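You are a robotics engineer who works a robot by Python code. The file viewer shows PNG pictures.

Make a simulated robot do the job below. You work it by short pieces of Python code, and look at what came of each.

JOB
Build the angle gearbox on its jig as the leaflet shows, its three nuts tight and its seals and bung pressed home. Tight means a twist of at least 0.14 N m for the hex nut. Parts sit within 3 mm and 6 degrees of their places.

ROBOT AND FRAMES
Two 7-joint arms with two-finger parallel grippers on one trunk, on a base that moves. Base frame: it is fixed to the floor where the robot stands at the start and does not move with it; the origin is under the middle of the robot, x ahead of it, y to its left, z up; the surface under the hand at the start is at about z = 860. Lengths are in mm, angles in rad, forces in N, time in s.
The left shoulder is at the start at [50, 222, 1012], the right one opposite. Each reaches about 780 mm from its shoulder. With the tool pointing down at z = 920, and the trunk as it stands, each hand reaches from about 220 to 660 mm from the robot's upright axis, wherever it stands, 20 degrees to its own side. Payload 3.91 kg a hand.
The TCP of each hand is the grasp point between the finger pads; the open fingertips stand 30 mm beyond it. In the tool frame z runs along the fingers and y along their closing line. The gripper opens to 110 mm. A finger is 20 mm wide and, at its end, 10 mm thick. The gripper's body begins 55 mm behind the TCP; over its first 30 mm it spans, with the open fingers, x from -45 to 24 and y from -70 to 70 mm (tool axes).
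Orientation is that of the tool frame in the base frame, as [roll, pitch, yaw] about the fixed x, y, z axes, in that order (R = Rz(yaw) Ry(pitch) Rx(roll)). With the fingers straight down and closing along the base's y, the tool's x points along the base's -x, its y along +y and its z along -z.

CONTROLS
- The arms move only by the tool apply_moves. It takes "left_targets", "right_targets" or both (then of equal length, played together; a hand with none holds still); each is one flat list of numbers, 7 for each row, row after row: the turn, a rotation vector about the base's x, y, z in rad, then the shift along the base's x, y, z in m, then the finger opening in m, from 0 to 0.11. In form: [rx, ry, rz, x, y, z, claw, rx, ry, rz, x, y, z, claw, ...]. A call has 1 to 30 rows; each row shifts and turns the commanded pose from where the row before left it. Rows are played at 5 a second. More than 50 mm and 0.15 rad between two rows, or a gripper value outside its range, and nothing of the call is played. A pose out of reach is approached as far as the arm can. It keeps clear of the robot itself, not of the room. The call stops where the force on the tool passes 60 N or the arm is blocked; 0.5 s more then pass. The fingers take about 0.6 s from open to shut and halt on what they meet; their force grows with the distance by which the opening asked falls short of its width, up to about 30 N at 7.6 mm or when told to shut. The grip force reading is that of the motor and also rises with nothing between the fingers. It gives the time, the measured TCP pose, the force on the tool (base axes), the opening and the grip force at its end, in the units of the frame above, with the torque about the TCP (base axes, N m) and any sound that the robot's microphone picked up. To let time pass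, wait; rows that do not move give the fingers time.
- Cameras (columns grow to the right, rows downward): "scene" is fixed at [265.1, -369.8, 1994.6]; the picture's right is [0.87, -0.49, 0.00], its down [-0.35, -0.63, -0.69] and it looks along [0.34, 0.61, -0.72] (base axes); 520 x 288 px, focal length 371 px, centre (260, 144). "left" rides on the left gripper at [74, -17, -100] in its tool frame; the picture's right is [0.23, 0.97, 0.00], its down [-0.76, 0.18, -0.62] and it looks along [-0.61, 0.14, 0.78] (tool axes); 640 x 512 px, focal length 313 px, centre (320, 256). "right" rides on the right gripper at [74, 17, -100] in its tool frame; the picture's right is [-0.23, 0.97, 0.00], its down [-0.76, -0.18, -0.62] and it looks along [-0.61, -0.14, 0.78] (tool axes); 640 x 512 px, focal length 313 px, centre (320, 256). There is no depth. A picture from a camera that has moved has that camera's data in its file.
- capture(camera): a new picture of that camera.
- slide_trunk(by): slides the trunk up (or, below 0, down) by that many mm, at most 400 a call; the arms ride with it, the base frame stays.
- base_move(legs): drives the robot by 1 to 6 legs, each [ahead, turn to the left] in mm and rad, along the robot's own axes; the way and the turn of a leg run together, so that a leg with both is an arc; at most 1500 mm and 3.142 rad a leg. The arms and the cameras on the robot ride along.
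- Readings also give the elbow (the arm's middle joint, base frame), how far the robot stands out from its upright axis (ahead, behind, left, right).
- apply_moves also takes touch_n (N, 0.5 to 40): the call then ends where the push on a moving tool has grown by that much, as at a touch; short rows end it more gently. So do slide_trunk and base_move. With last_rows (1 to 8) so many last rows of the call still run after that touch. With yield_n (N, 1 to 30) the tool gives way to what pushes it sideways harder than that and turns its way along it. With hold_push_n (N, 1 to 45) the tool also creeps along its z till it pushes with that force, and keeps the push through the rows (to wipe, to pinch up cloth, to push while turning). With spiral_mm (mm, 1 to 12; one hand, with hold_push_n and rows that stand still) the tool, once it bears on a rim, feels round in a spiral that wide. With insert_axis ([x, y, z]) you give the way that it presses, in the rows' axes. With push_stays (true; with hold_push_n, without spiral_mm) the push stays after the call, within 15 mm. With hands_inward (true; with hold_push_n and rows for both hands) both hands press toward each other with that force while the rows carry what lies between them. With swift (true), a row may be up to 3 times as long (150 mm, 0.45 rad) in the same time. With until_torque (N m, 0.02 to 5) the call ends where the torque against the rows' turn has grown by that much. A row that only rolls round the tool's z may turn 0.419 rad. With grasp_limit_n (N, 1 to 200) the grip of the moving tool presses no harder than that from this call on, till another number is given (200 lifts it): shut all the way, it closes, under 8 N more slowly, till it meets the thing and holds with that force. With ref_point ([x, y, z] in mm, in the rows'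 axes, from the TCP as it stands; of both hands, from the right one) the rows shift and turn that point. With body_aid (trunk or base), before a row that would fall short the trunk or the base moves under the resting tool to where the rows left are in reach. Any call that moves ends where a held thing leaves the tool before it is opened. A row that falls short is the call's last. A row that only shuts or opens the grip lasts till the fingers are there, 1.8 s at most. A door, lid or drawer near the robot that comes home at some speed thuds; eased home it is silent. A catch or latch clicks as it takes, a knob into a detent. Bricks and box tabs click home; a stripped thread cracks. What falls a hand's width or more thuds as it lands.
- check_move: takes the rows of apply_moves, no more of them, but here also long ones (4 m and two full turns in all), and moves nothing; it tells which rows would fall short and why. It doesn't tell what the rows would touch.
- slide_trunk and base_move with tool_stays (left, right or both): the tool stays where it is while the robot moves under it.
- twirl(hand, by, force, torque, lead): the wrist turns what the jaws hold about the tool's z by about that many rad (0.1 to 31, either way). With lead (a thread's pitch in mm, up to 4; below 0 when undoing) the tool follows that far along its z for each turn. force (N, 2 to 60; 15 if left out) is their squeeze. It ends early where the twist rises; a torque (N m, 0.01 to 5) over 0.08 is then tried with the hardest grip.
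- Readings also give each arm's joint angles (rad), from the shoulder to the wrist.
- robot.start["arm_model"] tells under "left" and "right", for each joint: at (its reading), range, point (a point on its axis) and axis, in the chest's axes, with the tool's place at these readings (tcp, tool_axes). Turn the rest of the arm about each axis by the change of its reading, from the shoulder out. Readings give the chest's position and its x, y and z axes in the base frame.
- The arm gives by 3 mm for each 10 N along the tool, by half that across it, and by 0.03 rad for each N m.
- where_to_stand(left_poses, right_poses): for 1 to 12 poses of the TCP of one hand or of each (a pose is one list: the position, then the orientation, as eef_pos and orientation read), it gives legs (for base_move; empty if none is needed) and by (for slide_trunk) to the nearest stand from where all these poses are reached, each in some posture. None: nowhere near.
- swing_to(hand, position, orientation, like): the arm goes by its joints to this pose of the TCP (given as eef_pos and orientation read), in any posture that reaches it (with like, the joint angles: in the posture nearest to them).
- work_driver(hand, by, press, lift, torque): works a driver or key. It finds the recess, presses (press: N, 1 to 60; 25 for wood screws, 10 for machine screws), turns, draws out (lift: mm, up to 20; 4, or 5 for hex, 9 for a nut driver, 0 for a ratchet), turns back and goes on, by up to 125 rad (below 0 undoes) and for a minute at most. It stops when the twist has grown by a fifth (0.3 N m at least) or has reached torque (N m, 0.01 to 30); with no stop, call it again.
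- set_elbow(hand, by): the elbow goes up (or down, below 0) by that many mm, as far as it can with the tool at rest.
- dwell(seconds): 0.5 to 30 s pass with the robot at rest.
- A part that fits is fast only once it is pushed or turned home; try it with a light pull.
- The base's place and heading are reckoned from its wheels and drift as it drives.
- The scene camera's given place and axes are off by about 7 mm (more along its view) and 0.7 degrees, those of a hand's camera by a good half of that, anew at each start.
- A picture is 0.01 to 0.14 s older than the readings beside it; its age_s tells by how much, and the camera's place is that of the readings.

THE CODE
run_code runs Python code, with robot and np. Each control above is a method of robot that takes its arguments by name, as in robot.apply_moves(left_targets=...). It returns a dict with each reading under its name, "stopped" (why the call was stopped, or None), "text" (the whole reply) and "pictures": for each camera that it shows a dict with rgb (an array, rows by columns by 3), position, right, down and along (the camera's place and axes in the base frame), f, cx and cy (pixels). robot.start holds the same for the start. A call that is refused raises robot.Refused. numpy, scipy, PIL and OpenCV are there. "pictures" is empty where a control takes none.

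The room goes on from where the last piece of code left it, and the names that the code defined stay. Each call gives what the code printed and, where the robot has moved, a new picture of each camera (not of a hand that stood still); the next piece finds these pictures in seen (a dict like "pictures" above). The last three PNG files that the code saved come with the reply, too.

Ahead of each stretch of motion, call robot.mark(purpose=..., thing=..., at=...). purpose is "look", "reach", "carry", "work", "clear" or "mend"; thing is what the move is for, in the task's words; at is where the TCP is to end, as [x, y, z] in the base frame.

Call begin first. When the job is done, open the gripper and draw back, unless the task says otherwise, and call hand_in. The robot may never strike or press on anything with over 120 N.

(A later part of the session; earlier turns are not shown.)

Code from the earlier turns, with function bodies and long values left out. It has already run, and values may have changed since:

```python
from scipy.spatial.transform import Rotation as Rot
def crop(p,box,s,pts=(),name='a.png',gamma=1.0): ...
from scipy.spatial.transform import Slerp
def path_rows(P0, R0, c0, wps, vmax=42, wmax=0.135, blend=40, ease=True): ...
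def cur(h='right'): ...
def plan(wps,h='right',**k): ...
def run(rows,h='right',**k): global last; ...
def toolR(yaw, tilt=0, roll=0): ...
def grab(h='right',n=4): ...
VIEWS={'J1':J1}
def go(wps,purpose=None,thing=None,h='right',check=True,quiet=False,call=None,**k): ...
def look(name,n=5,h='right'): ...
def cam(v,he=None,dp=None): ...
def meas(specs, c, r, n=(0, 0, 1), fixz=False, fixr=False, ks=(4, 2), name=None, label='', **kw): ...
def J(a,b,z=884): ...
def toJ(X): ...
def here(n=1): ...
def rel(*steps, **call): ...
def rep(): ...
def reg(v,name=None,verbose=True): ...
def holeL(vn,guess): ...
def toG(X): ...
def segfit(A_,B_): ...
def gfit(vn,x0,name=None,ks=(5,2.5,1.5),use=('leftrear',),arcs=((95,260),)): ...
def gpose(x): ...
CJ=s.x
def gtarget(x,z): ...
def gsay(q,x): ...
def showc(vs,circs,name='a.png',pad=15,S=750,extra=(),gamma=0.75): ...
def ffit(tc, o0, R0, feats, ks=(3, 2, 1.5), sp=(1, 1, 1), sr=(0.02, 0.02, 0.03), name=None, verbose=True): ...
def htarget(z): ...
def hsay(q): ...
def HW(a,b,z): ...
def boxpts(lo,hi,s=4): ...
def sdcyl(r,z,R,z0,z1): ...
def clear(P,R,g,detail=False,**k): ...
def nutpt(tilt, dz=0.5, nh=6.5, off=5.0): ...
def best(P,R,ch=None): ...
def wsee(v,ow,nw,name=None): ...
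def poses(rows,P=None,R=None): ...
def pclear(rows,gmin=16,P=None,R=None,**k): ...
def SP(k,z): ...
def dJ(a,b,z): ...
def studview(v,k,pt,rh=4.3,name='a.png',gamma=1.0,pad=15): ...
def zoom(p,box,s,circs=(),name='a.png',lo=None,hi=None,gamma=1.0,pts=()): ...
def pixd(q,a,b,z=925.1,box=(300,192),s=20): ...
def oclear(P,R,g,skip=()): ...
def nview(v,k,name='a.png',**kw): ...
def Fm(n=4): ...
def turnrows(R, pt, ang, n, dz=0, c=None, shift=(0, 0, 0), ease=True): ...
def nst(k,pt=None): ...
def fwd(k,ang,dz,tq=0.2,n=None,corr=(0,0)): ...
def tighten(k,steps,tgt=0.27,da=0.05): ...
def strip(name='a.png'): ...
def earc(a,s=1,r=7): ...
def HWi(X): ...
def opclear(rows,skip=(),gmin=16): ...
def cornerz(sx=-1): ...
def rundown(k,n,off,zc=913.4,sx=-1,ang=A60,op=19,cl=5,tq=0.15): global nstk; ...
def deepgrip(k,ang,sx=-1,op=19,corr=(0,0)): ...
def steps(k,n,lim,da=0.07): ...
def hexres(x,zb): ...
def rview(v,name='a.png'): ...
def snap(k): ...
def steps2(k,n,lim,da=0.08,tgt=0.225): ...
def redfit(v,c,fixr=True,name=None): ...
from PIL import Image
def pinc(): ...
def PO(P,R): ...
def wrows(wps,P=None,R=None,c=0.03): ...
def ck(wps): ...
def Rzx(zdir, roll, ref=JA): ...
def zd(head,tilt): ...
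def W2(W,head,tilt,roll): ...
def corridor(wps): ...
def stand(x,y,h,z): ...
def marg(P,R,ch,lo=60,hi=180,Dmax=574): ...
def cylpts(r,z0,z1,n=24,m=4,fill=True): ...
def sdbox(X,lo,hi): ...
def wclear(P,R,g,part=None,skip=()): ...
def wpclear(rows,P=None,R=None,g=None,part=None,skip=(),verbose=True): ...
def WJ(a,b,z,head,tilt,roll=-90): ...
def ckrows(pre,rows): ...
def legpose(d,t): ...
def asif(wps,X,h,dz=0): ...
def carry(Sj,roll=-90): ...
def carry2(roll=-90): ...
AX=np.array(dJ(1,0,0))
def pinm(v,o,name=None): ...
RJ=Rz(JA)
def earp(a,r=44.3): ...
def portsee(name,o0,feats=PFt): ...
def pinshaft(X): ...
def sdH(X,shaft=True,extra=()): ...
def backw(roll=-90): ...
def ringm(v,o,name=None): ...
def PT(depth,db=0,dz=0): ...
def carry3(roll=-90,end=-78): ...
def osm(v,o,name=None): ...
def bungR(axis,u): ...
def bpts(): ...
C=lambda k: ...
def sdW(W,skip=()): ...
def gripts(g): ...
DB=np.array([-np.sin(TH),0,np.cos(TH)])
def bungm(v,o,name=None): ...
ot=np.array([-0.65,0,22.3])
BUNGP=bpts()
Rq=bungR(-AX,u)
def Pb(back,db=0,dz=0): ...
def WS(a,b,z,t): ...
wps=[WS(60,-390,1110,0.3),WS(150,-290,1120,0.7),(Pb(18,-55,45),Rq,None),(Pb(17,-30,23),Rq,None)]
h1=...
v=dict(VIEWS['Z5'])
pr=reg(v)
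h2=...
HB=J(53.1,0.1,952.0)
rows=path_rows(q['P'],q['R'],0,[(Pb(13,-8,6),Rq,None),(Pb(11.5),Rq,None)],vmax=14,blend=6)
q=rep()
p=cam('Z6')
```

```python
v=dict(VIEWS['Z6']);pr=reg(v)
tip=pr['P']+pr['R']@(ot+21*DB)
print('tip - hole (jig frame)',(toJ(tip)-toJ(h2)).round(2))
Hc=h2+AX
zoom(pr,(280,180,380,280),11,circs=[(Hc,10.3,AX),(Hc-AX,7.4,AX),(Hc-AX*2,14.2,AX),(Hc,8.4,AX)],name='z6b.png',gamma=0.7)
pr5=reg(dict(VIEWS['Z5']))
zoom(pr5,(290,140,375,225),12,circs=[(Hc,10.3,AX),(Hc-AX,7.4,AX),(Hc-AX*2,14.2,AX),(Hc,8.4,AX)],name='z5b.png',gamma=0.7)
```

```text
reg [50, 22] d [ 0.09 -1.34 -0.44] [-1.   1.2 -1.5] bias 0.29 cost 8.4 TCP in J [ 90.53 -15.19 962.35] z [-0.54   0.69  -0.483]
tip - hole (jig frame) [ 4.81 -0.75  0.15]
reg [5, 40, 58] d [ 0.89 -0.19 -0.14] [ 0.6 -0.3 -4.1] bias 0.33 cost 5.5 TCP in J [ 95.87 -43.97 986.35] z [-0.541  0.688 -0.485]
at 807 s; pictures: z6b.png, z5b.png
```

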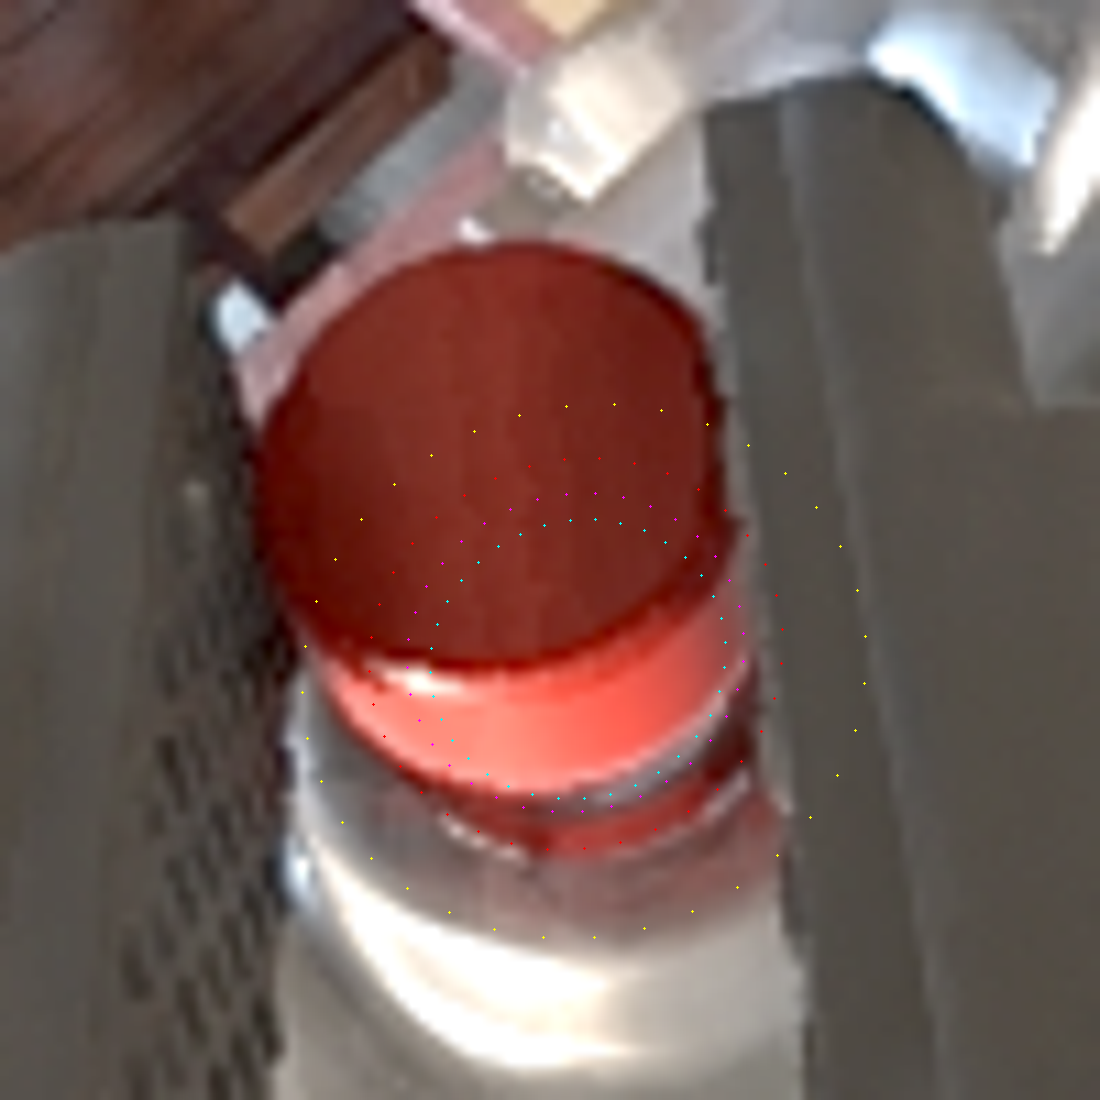

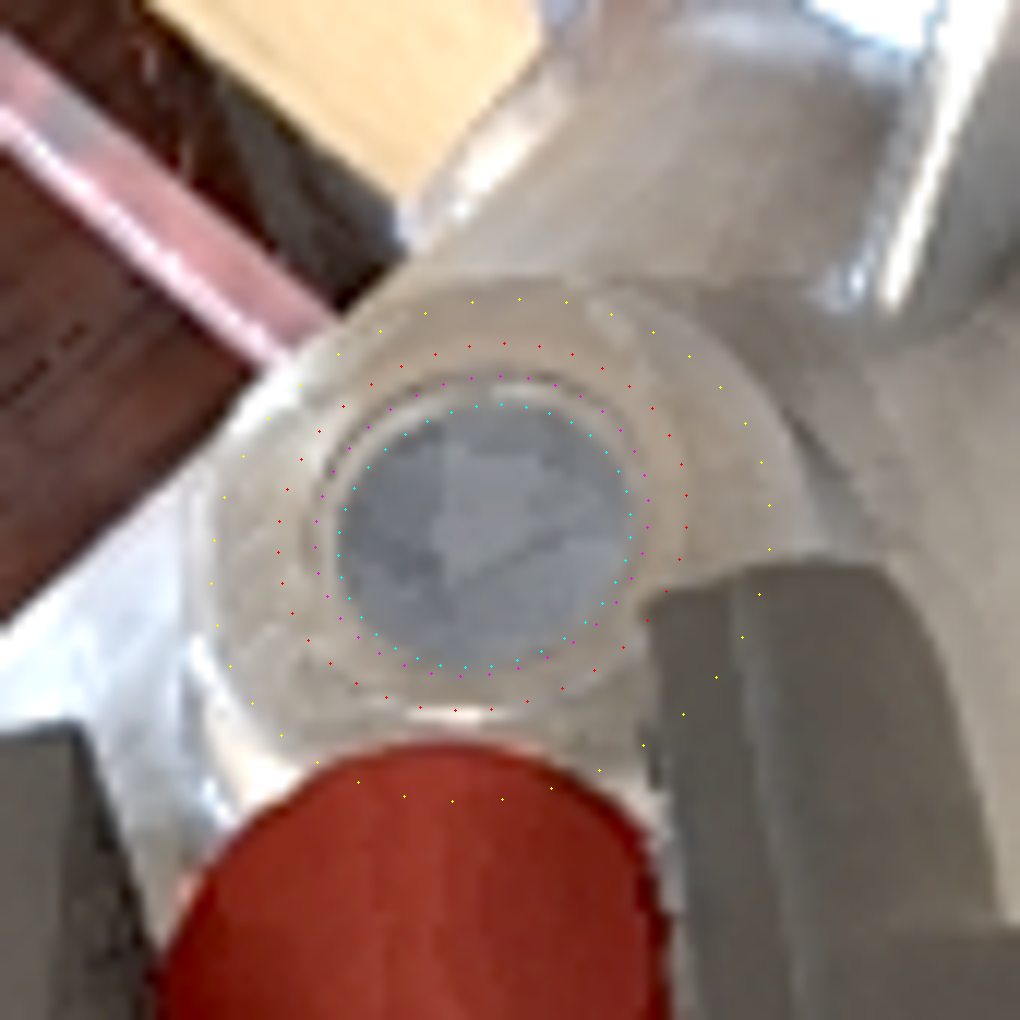

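```python
robot.mark(purpose='work',thing='red bung',at=[float(x) for x in Pb(0)])
q=rel(dJ(-1.5,0.4,0),*[dJ(-1.5,0,0)]*10,touch_n=10)
look('Z7');p=cam('Z7');pr=reg(dict(VIEWS['Z7']))
print('shoulder - collar',(toJ(pr['P']+pr['R']@(ot+12.8*DB))-toJ(Hc)).round(2))
zoom(pr,(280,180,380,280),11,circs=[(Hc,10.3,AX),(Hc-AX*2,14.2,AX),(pr['P']+pr['R']@(ot+12.6*DB),10.8,AX),(pr['P']+pr['R']@ot,9.65,AX)],name='z7.png',gamma=0.7)
```

```text
now [631.6  714.88 962.93] J [ 81.06 -13.83 962.93] z [-0.63   0.612 -0.479] F [0.9, 0.3, 0.4] T [0.0, 0.04, -0.03] gap 20.5 gf 24.2 stopped in row 11 (right hand): the force on the tool changed by as much as was asked; the commanded pose now lies on the row's line, as far along as the tool got
reg [47, 18] d [ 0.09 -1.26 -0.59] [-1.   0.6 -2. ] bias 0.37 cost 6.0 TCP in J [ 80.97 -15.09 962.34] z [-0.538  0.693 -0.479]
shoulder - collar [ 2.47 -0.58  0.26]
at 810 s; pictures: scene, right, z7.png
```

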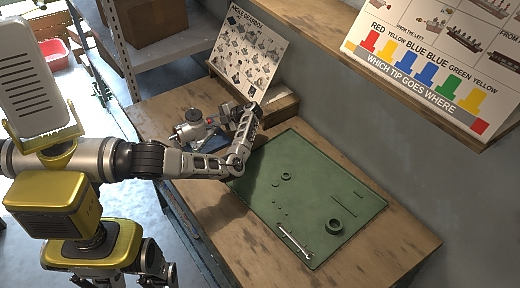

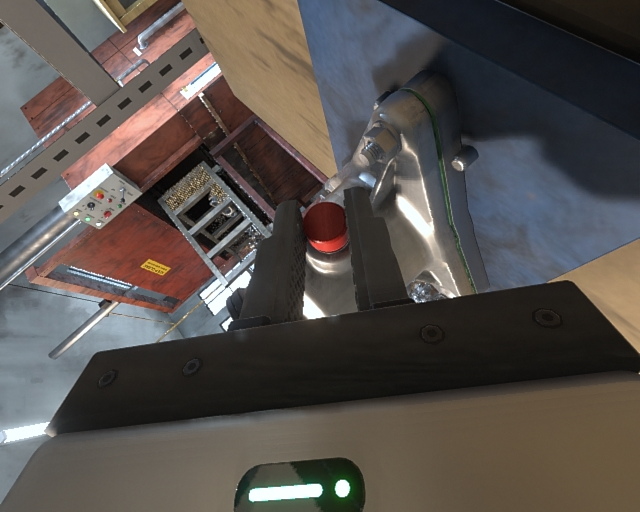

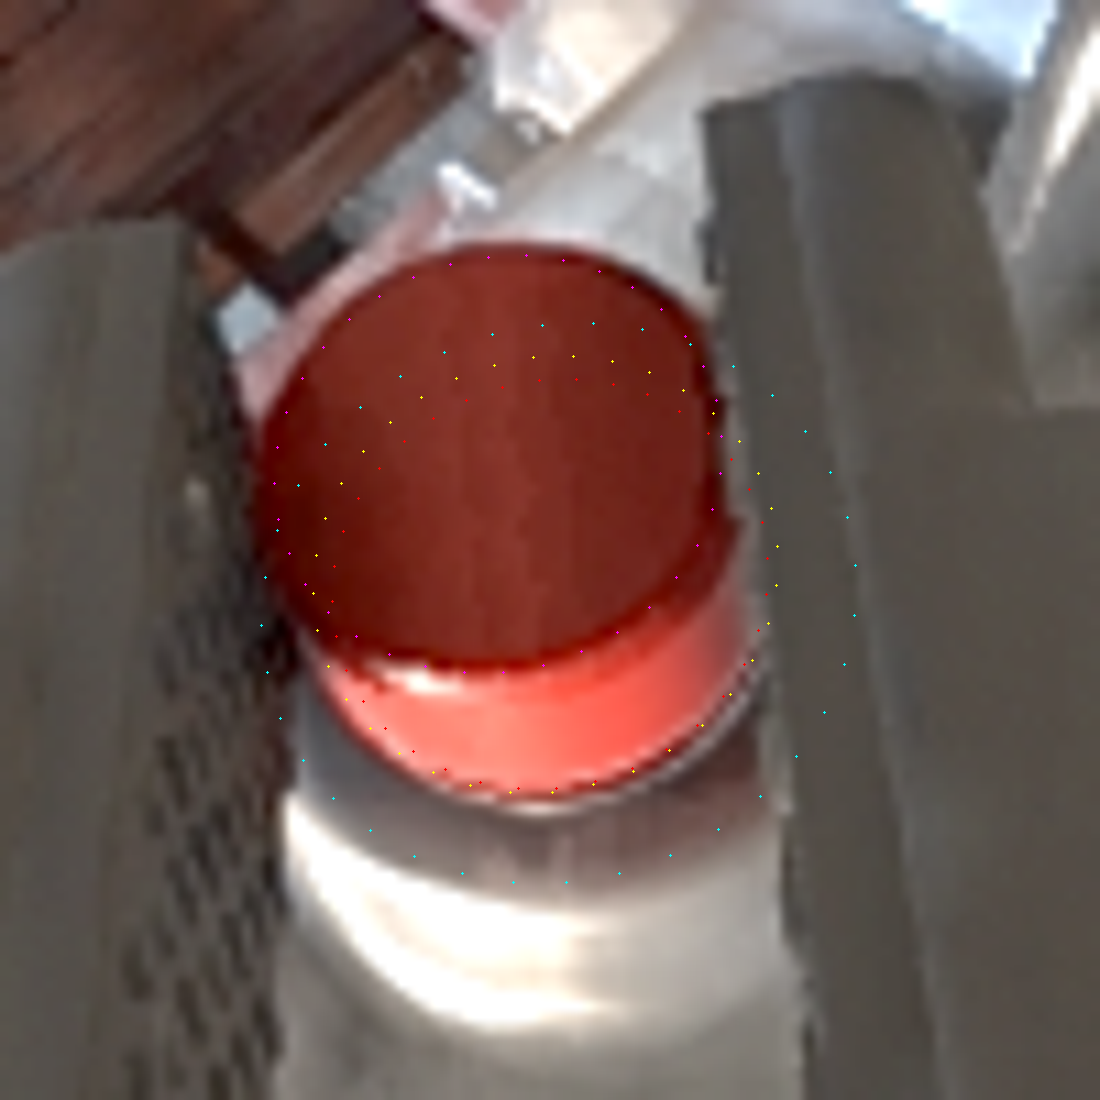

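```python
q=rel(*[dJ(-1.4,0.03,0)]*9,touch_n=22)
look('Z8');p=cam('Z8');pr=reg(dict(VIEWS['Z8']))
print('shoulder - collar',(toJ(pr['P']+pr['R']@(ot+12.8*DB))-toJ(Hc)).round(2))
zoom(pr,(280,180,380,280),11,circs=[(Hc,10.3,AX),(Hc-AX*2,14.2,AX),(pr['P']+pr['R']@(ot+12.6*DB),10.8,AX),(pr['P']+pr['R']@ot,9.65,AX)],name='z8.png',gamma=0.7)
```

```text
now [626.99 713.34 962.63] J [ 76.27 -14.72 962.63] z [-0.617  0.622 -0.482] F [17.9, 5.4, 0.8] T [-0.03, -0.19, -0.34] gap 20.5 gf 24.4 None
   > heard: snap
reg [46, 19] d [ 0.09 -1.3  -0.24] [-0.8  0.9 -1. ] bias 0.27 cost 3.3 TCP in J [ 76.18 -16.02 962.39] z [-0.525  0.702 -0.482]
shoulder - collar [-2.01 -1.11  0.17]
at 812 s; pictures: scene, right, z8.png
```

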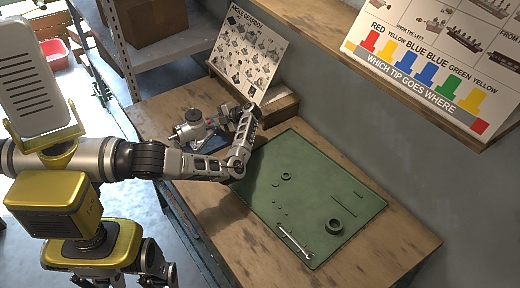

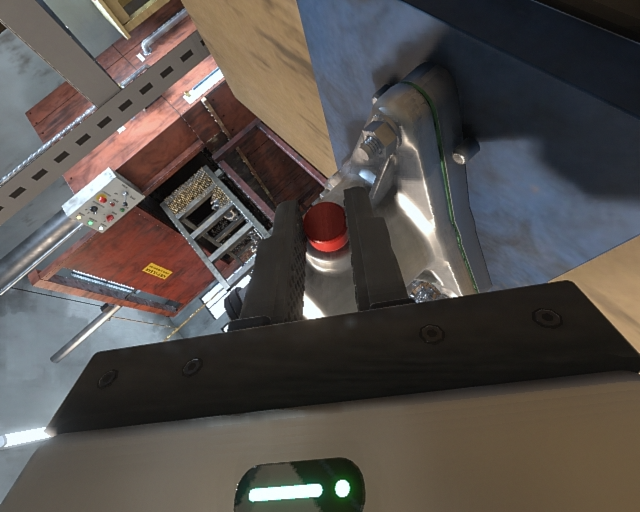

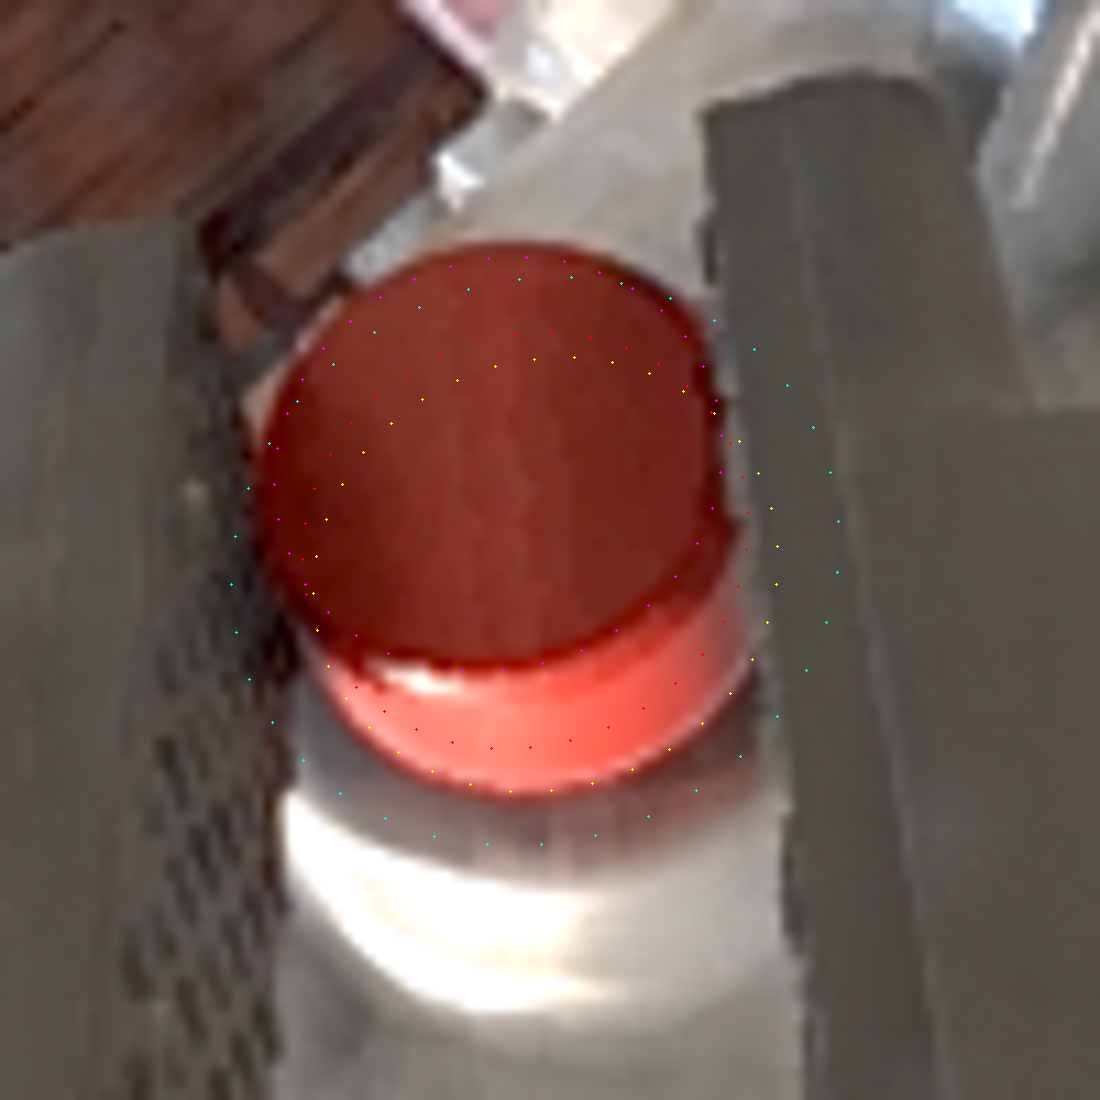

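```python
robot.mark(purpose='clear',thing='red bung',at=[float(x) for x in Pb(14,-45,40)])
q=rel(dJ(4,0,0),dJ(4,-0.2,0),(0,0,0,29),(0,0,0,29),grasp_limit_n=200)
P0,R0_=cur()
wps=[(P0+dJ(4,-16,12),None,30),(P0+dJ(12,-42,36),None,45)]
rows=plan(wps,vmax=20,blend=8);wpclear(rows)
run(rows);q=rep()
look('Z9');p=cam('Z9');pr=reg(dict(VIEWS['Z9']))
showc([pr],[(Hc+AX*12.8,9.65,AX),(Hc,10.8,AX),(Hc-AX*2,14.2,AX)],'z9.png',S=1000,pad=20,gamma=0.7)
```

```text
now [627.47 713.54 964.52] J [ 76.78 -14.59 964.52] z [-0.629  0.612 -0.48 ] F [2.8, 0.6, 0.8] T [0.03, -0.03, -0.06] gap 28.6 gf 1.0 None
{'fing': (2.8, 0), 'body': (34.9, 0), 'wrist': (77.7, 0), 'cam': (27.3, 2), 'D': (504, 516)}
  now [643.73 673.32 999.01] J [ 87.33 -56.66 999.01] z [-0.633  0.608 -0.48 ] F [-0.3, 0.1, -0.1] T [-0.01, -0.03, 0.03] gap 44.8 gf 0.1 None
reg [5, 32] d [ 0.44 -0.15 -0.73] [-0.2 -0.2 -0.4] bias 0.39 cost 2.5 TCP in J [ 87.75 -56.87 998.28] z [-0.543  0.689 -0.48 ]
at 815 s; pictures: scene, right, z9.png
```

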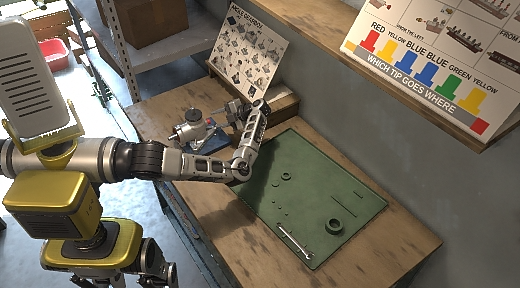

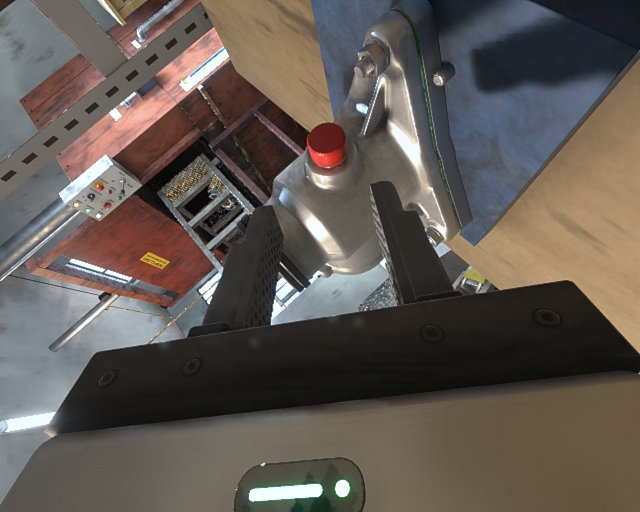

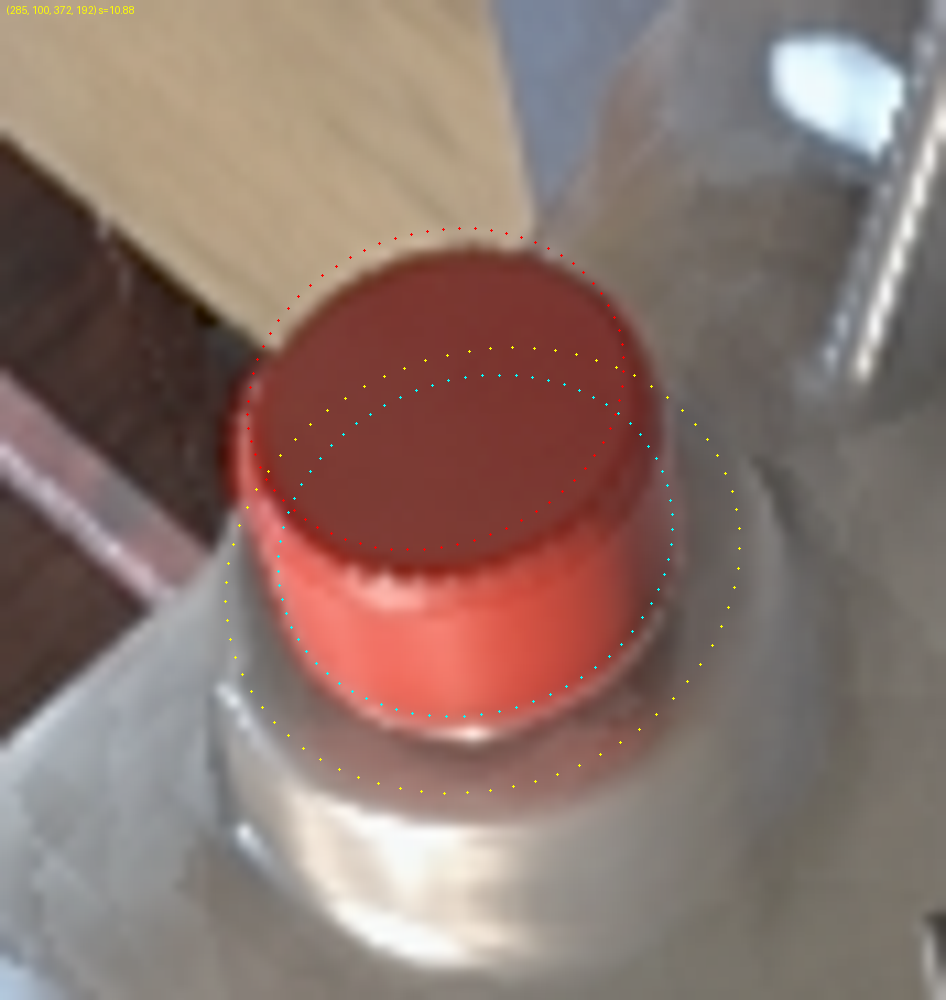

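```python
P0,R0_=cur()
Rf=Slerp([0,1],Rot.from_matrix([R0_,toolR(np.radians(125),np.radians(35))]))(0.0).as_matrix()
wps=[(P0+dJ(8,-110,105),Rf,110)]
rows=plan(wps);wpclear(rows)
go(wps,'clear','angle gearbox')
look('F1');p=cam('F1')
Image.fromarray((255*(p['rgb']/255.)**0.8).astype(np.uint8)).crop((120,0,520,300)).resize((1600,1200),Image.LANCZOS).save('f1.png')
sc=grab('scene',8);crop(sc,(150,70,400,280),6,name='f1s.png',gamma=0.8)
```

```text
{'fing': (33.7, 0), 'body': (86.1, 0), 'wrist': (103.6, 0), 'cam': (37.5, 0), 'D': (475, 501)}
5 rows: every row is in reach
stop: None t 816.5 P [668.2, 564.9, 1102.8] z [-0.637  0.604 -0.479] y [ 0.081 -0.565 -0.821] F [-0.1, -0.4, -0.6] T [0.01, 0.02, 0.0] gap 109.9 gf 0.1 
   q [0.223, 1.122, 0.239, 1.374, 2.119, -1.765, -2.496] elb [581.8, 271.0, 1108.9] chest z 1226.7
   > right joints allow a turn about the tool's z of: [5.76, -0.524]
at 817 s; pictures: scene, right, f1.png, f1s.png
```

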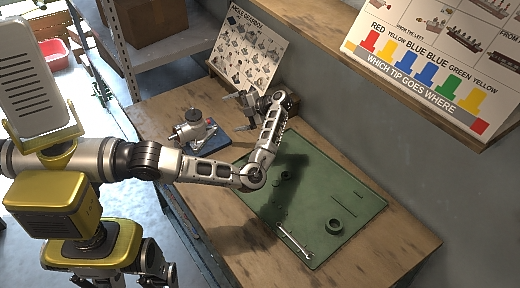

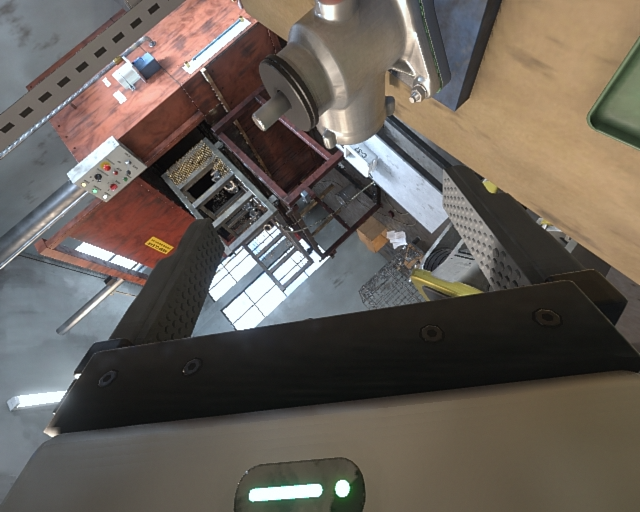

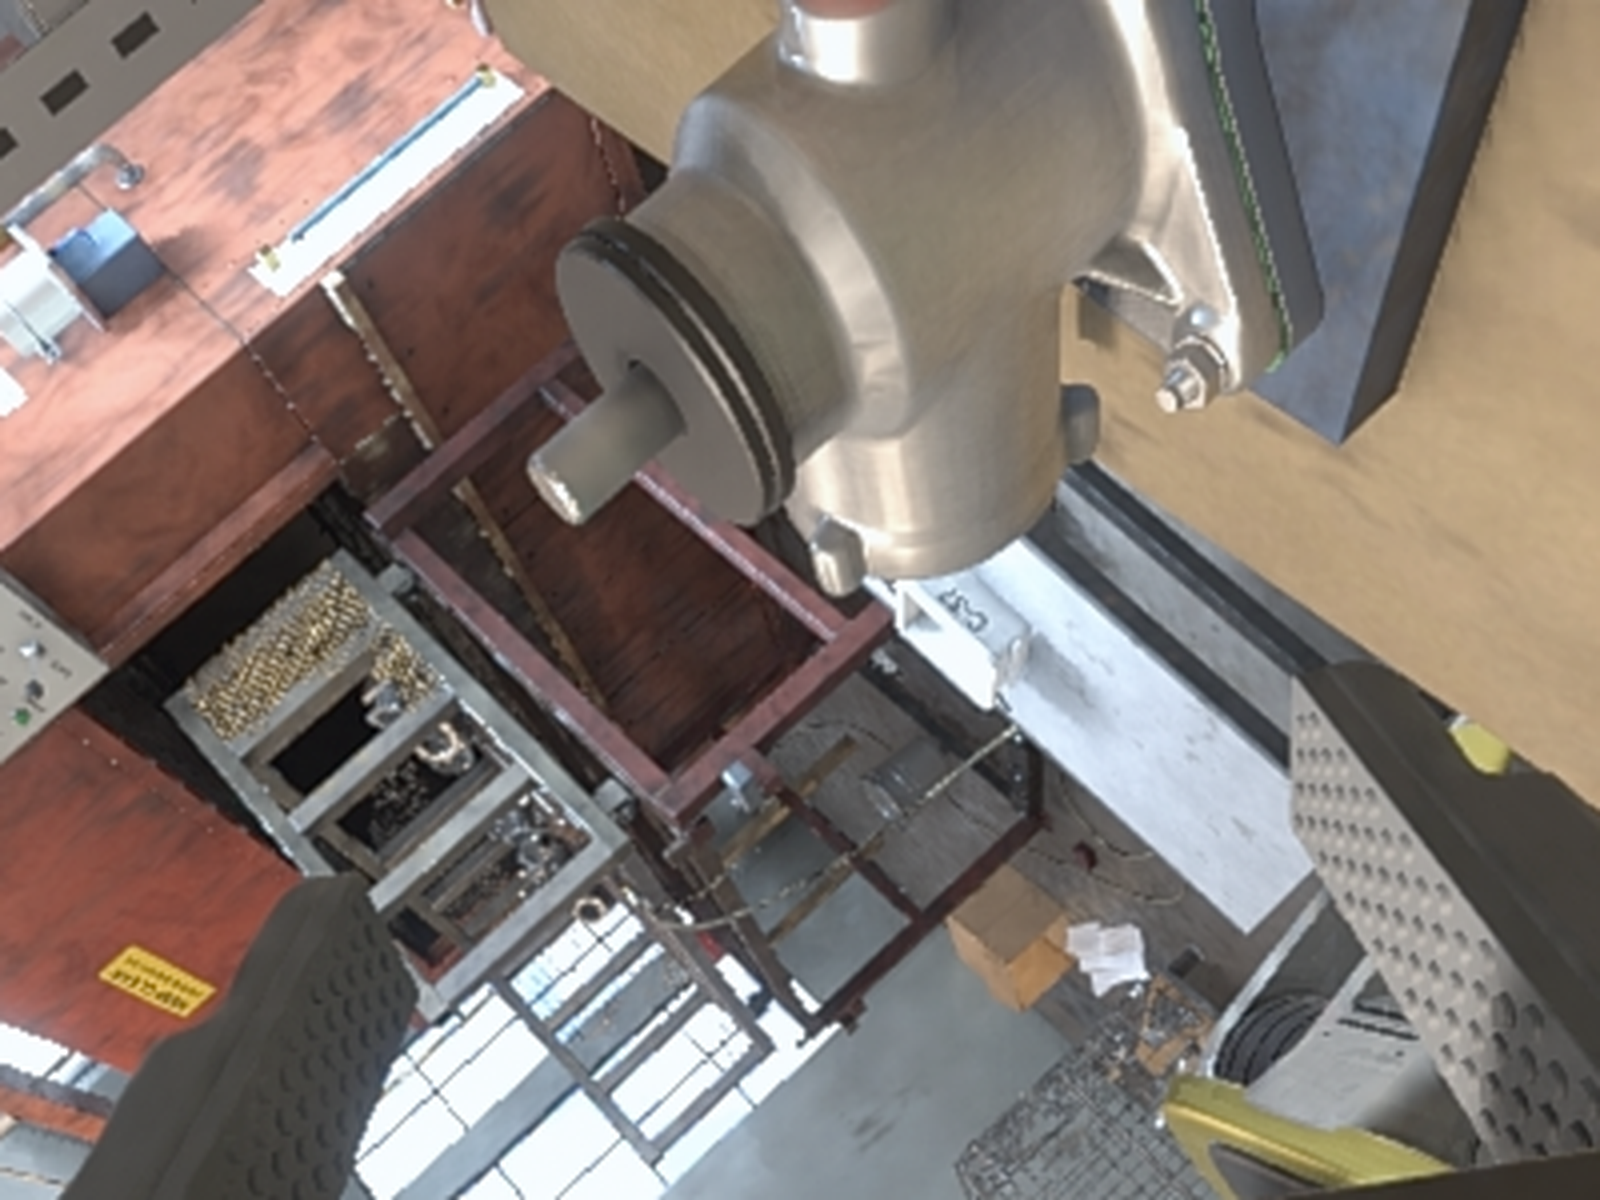

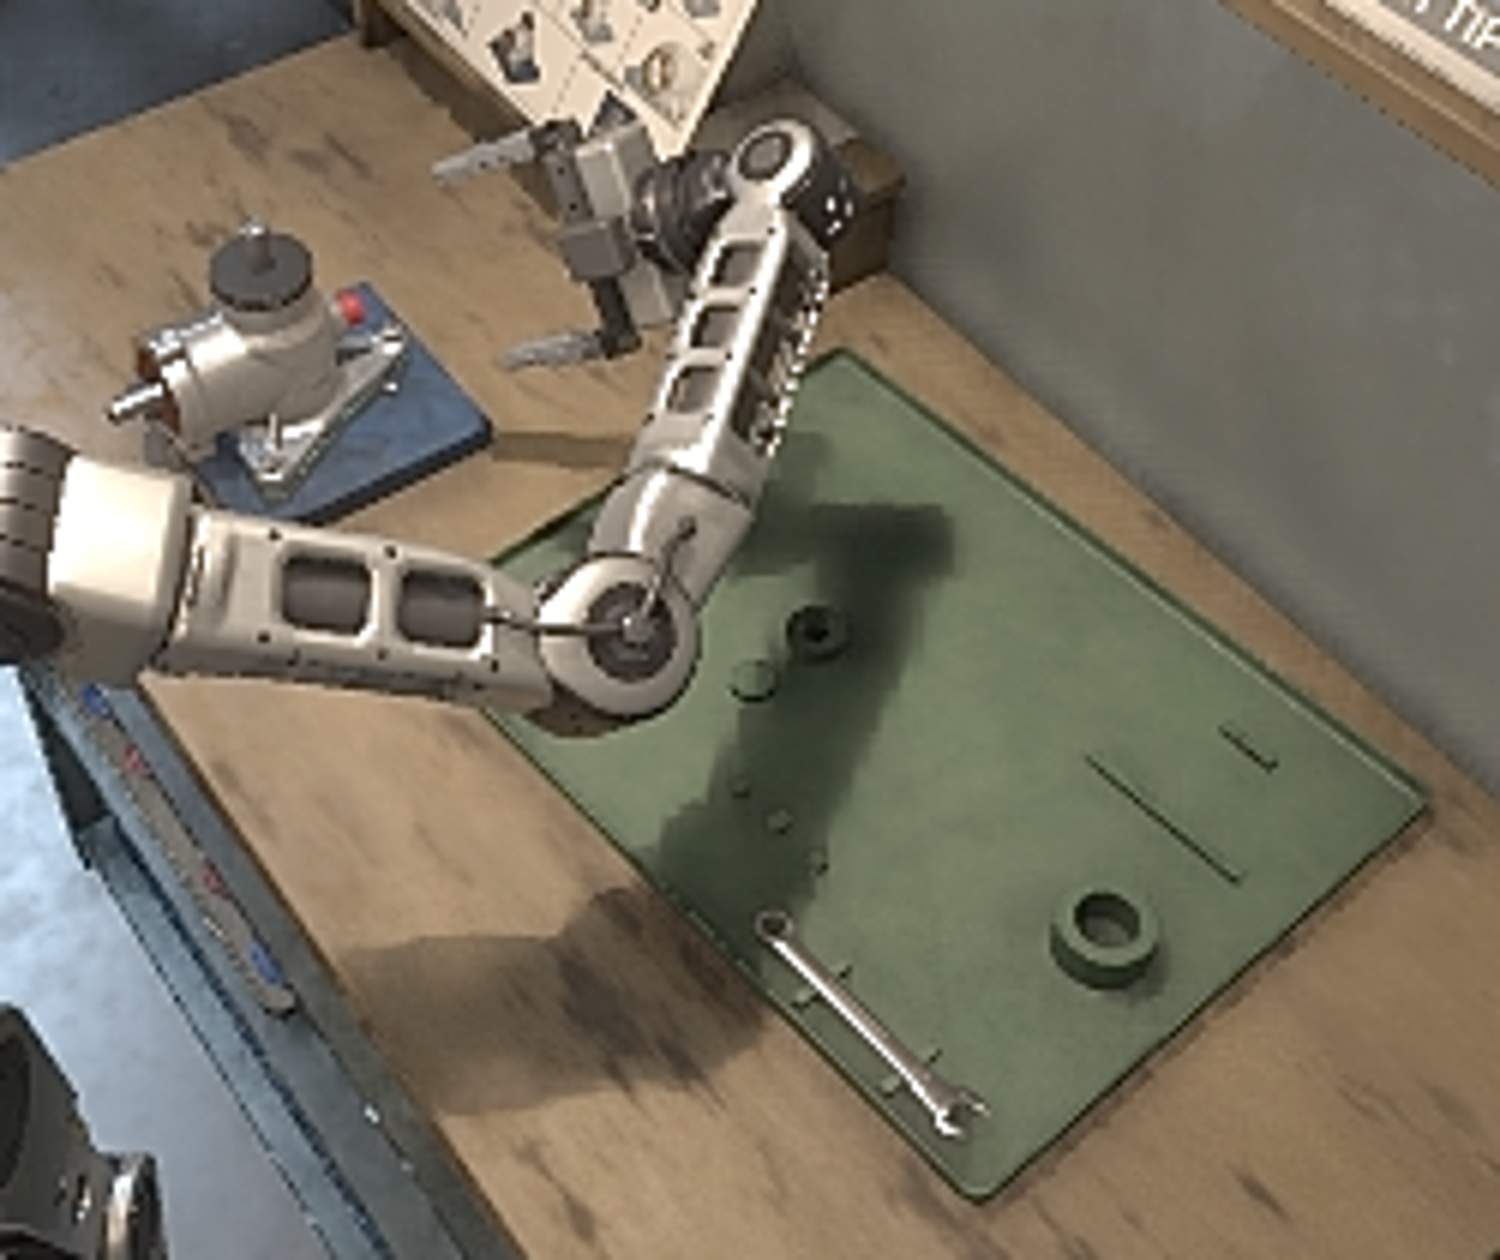

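Request:
hand_in()

```text
Handed in.
```

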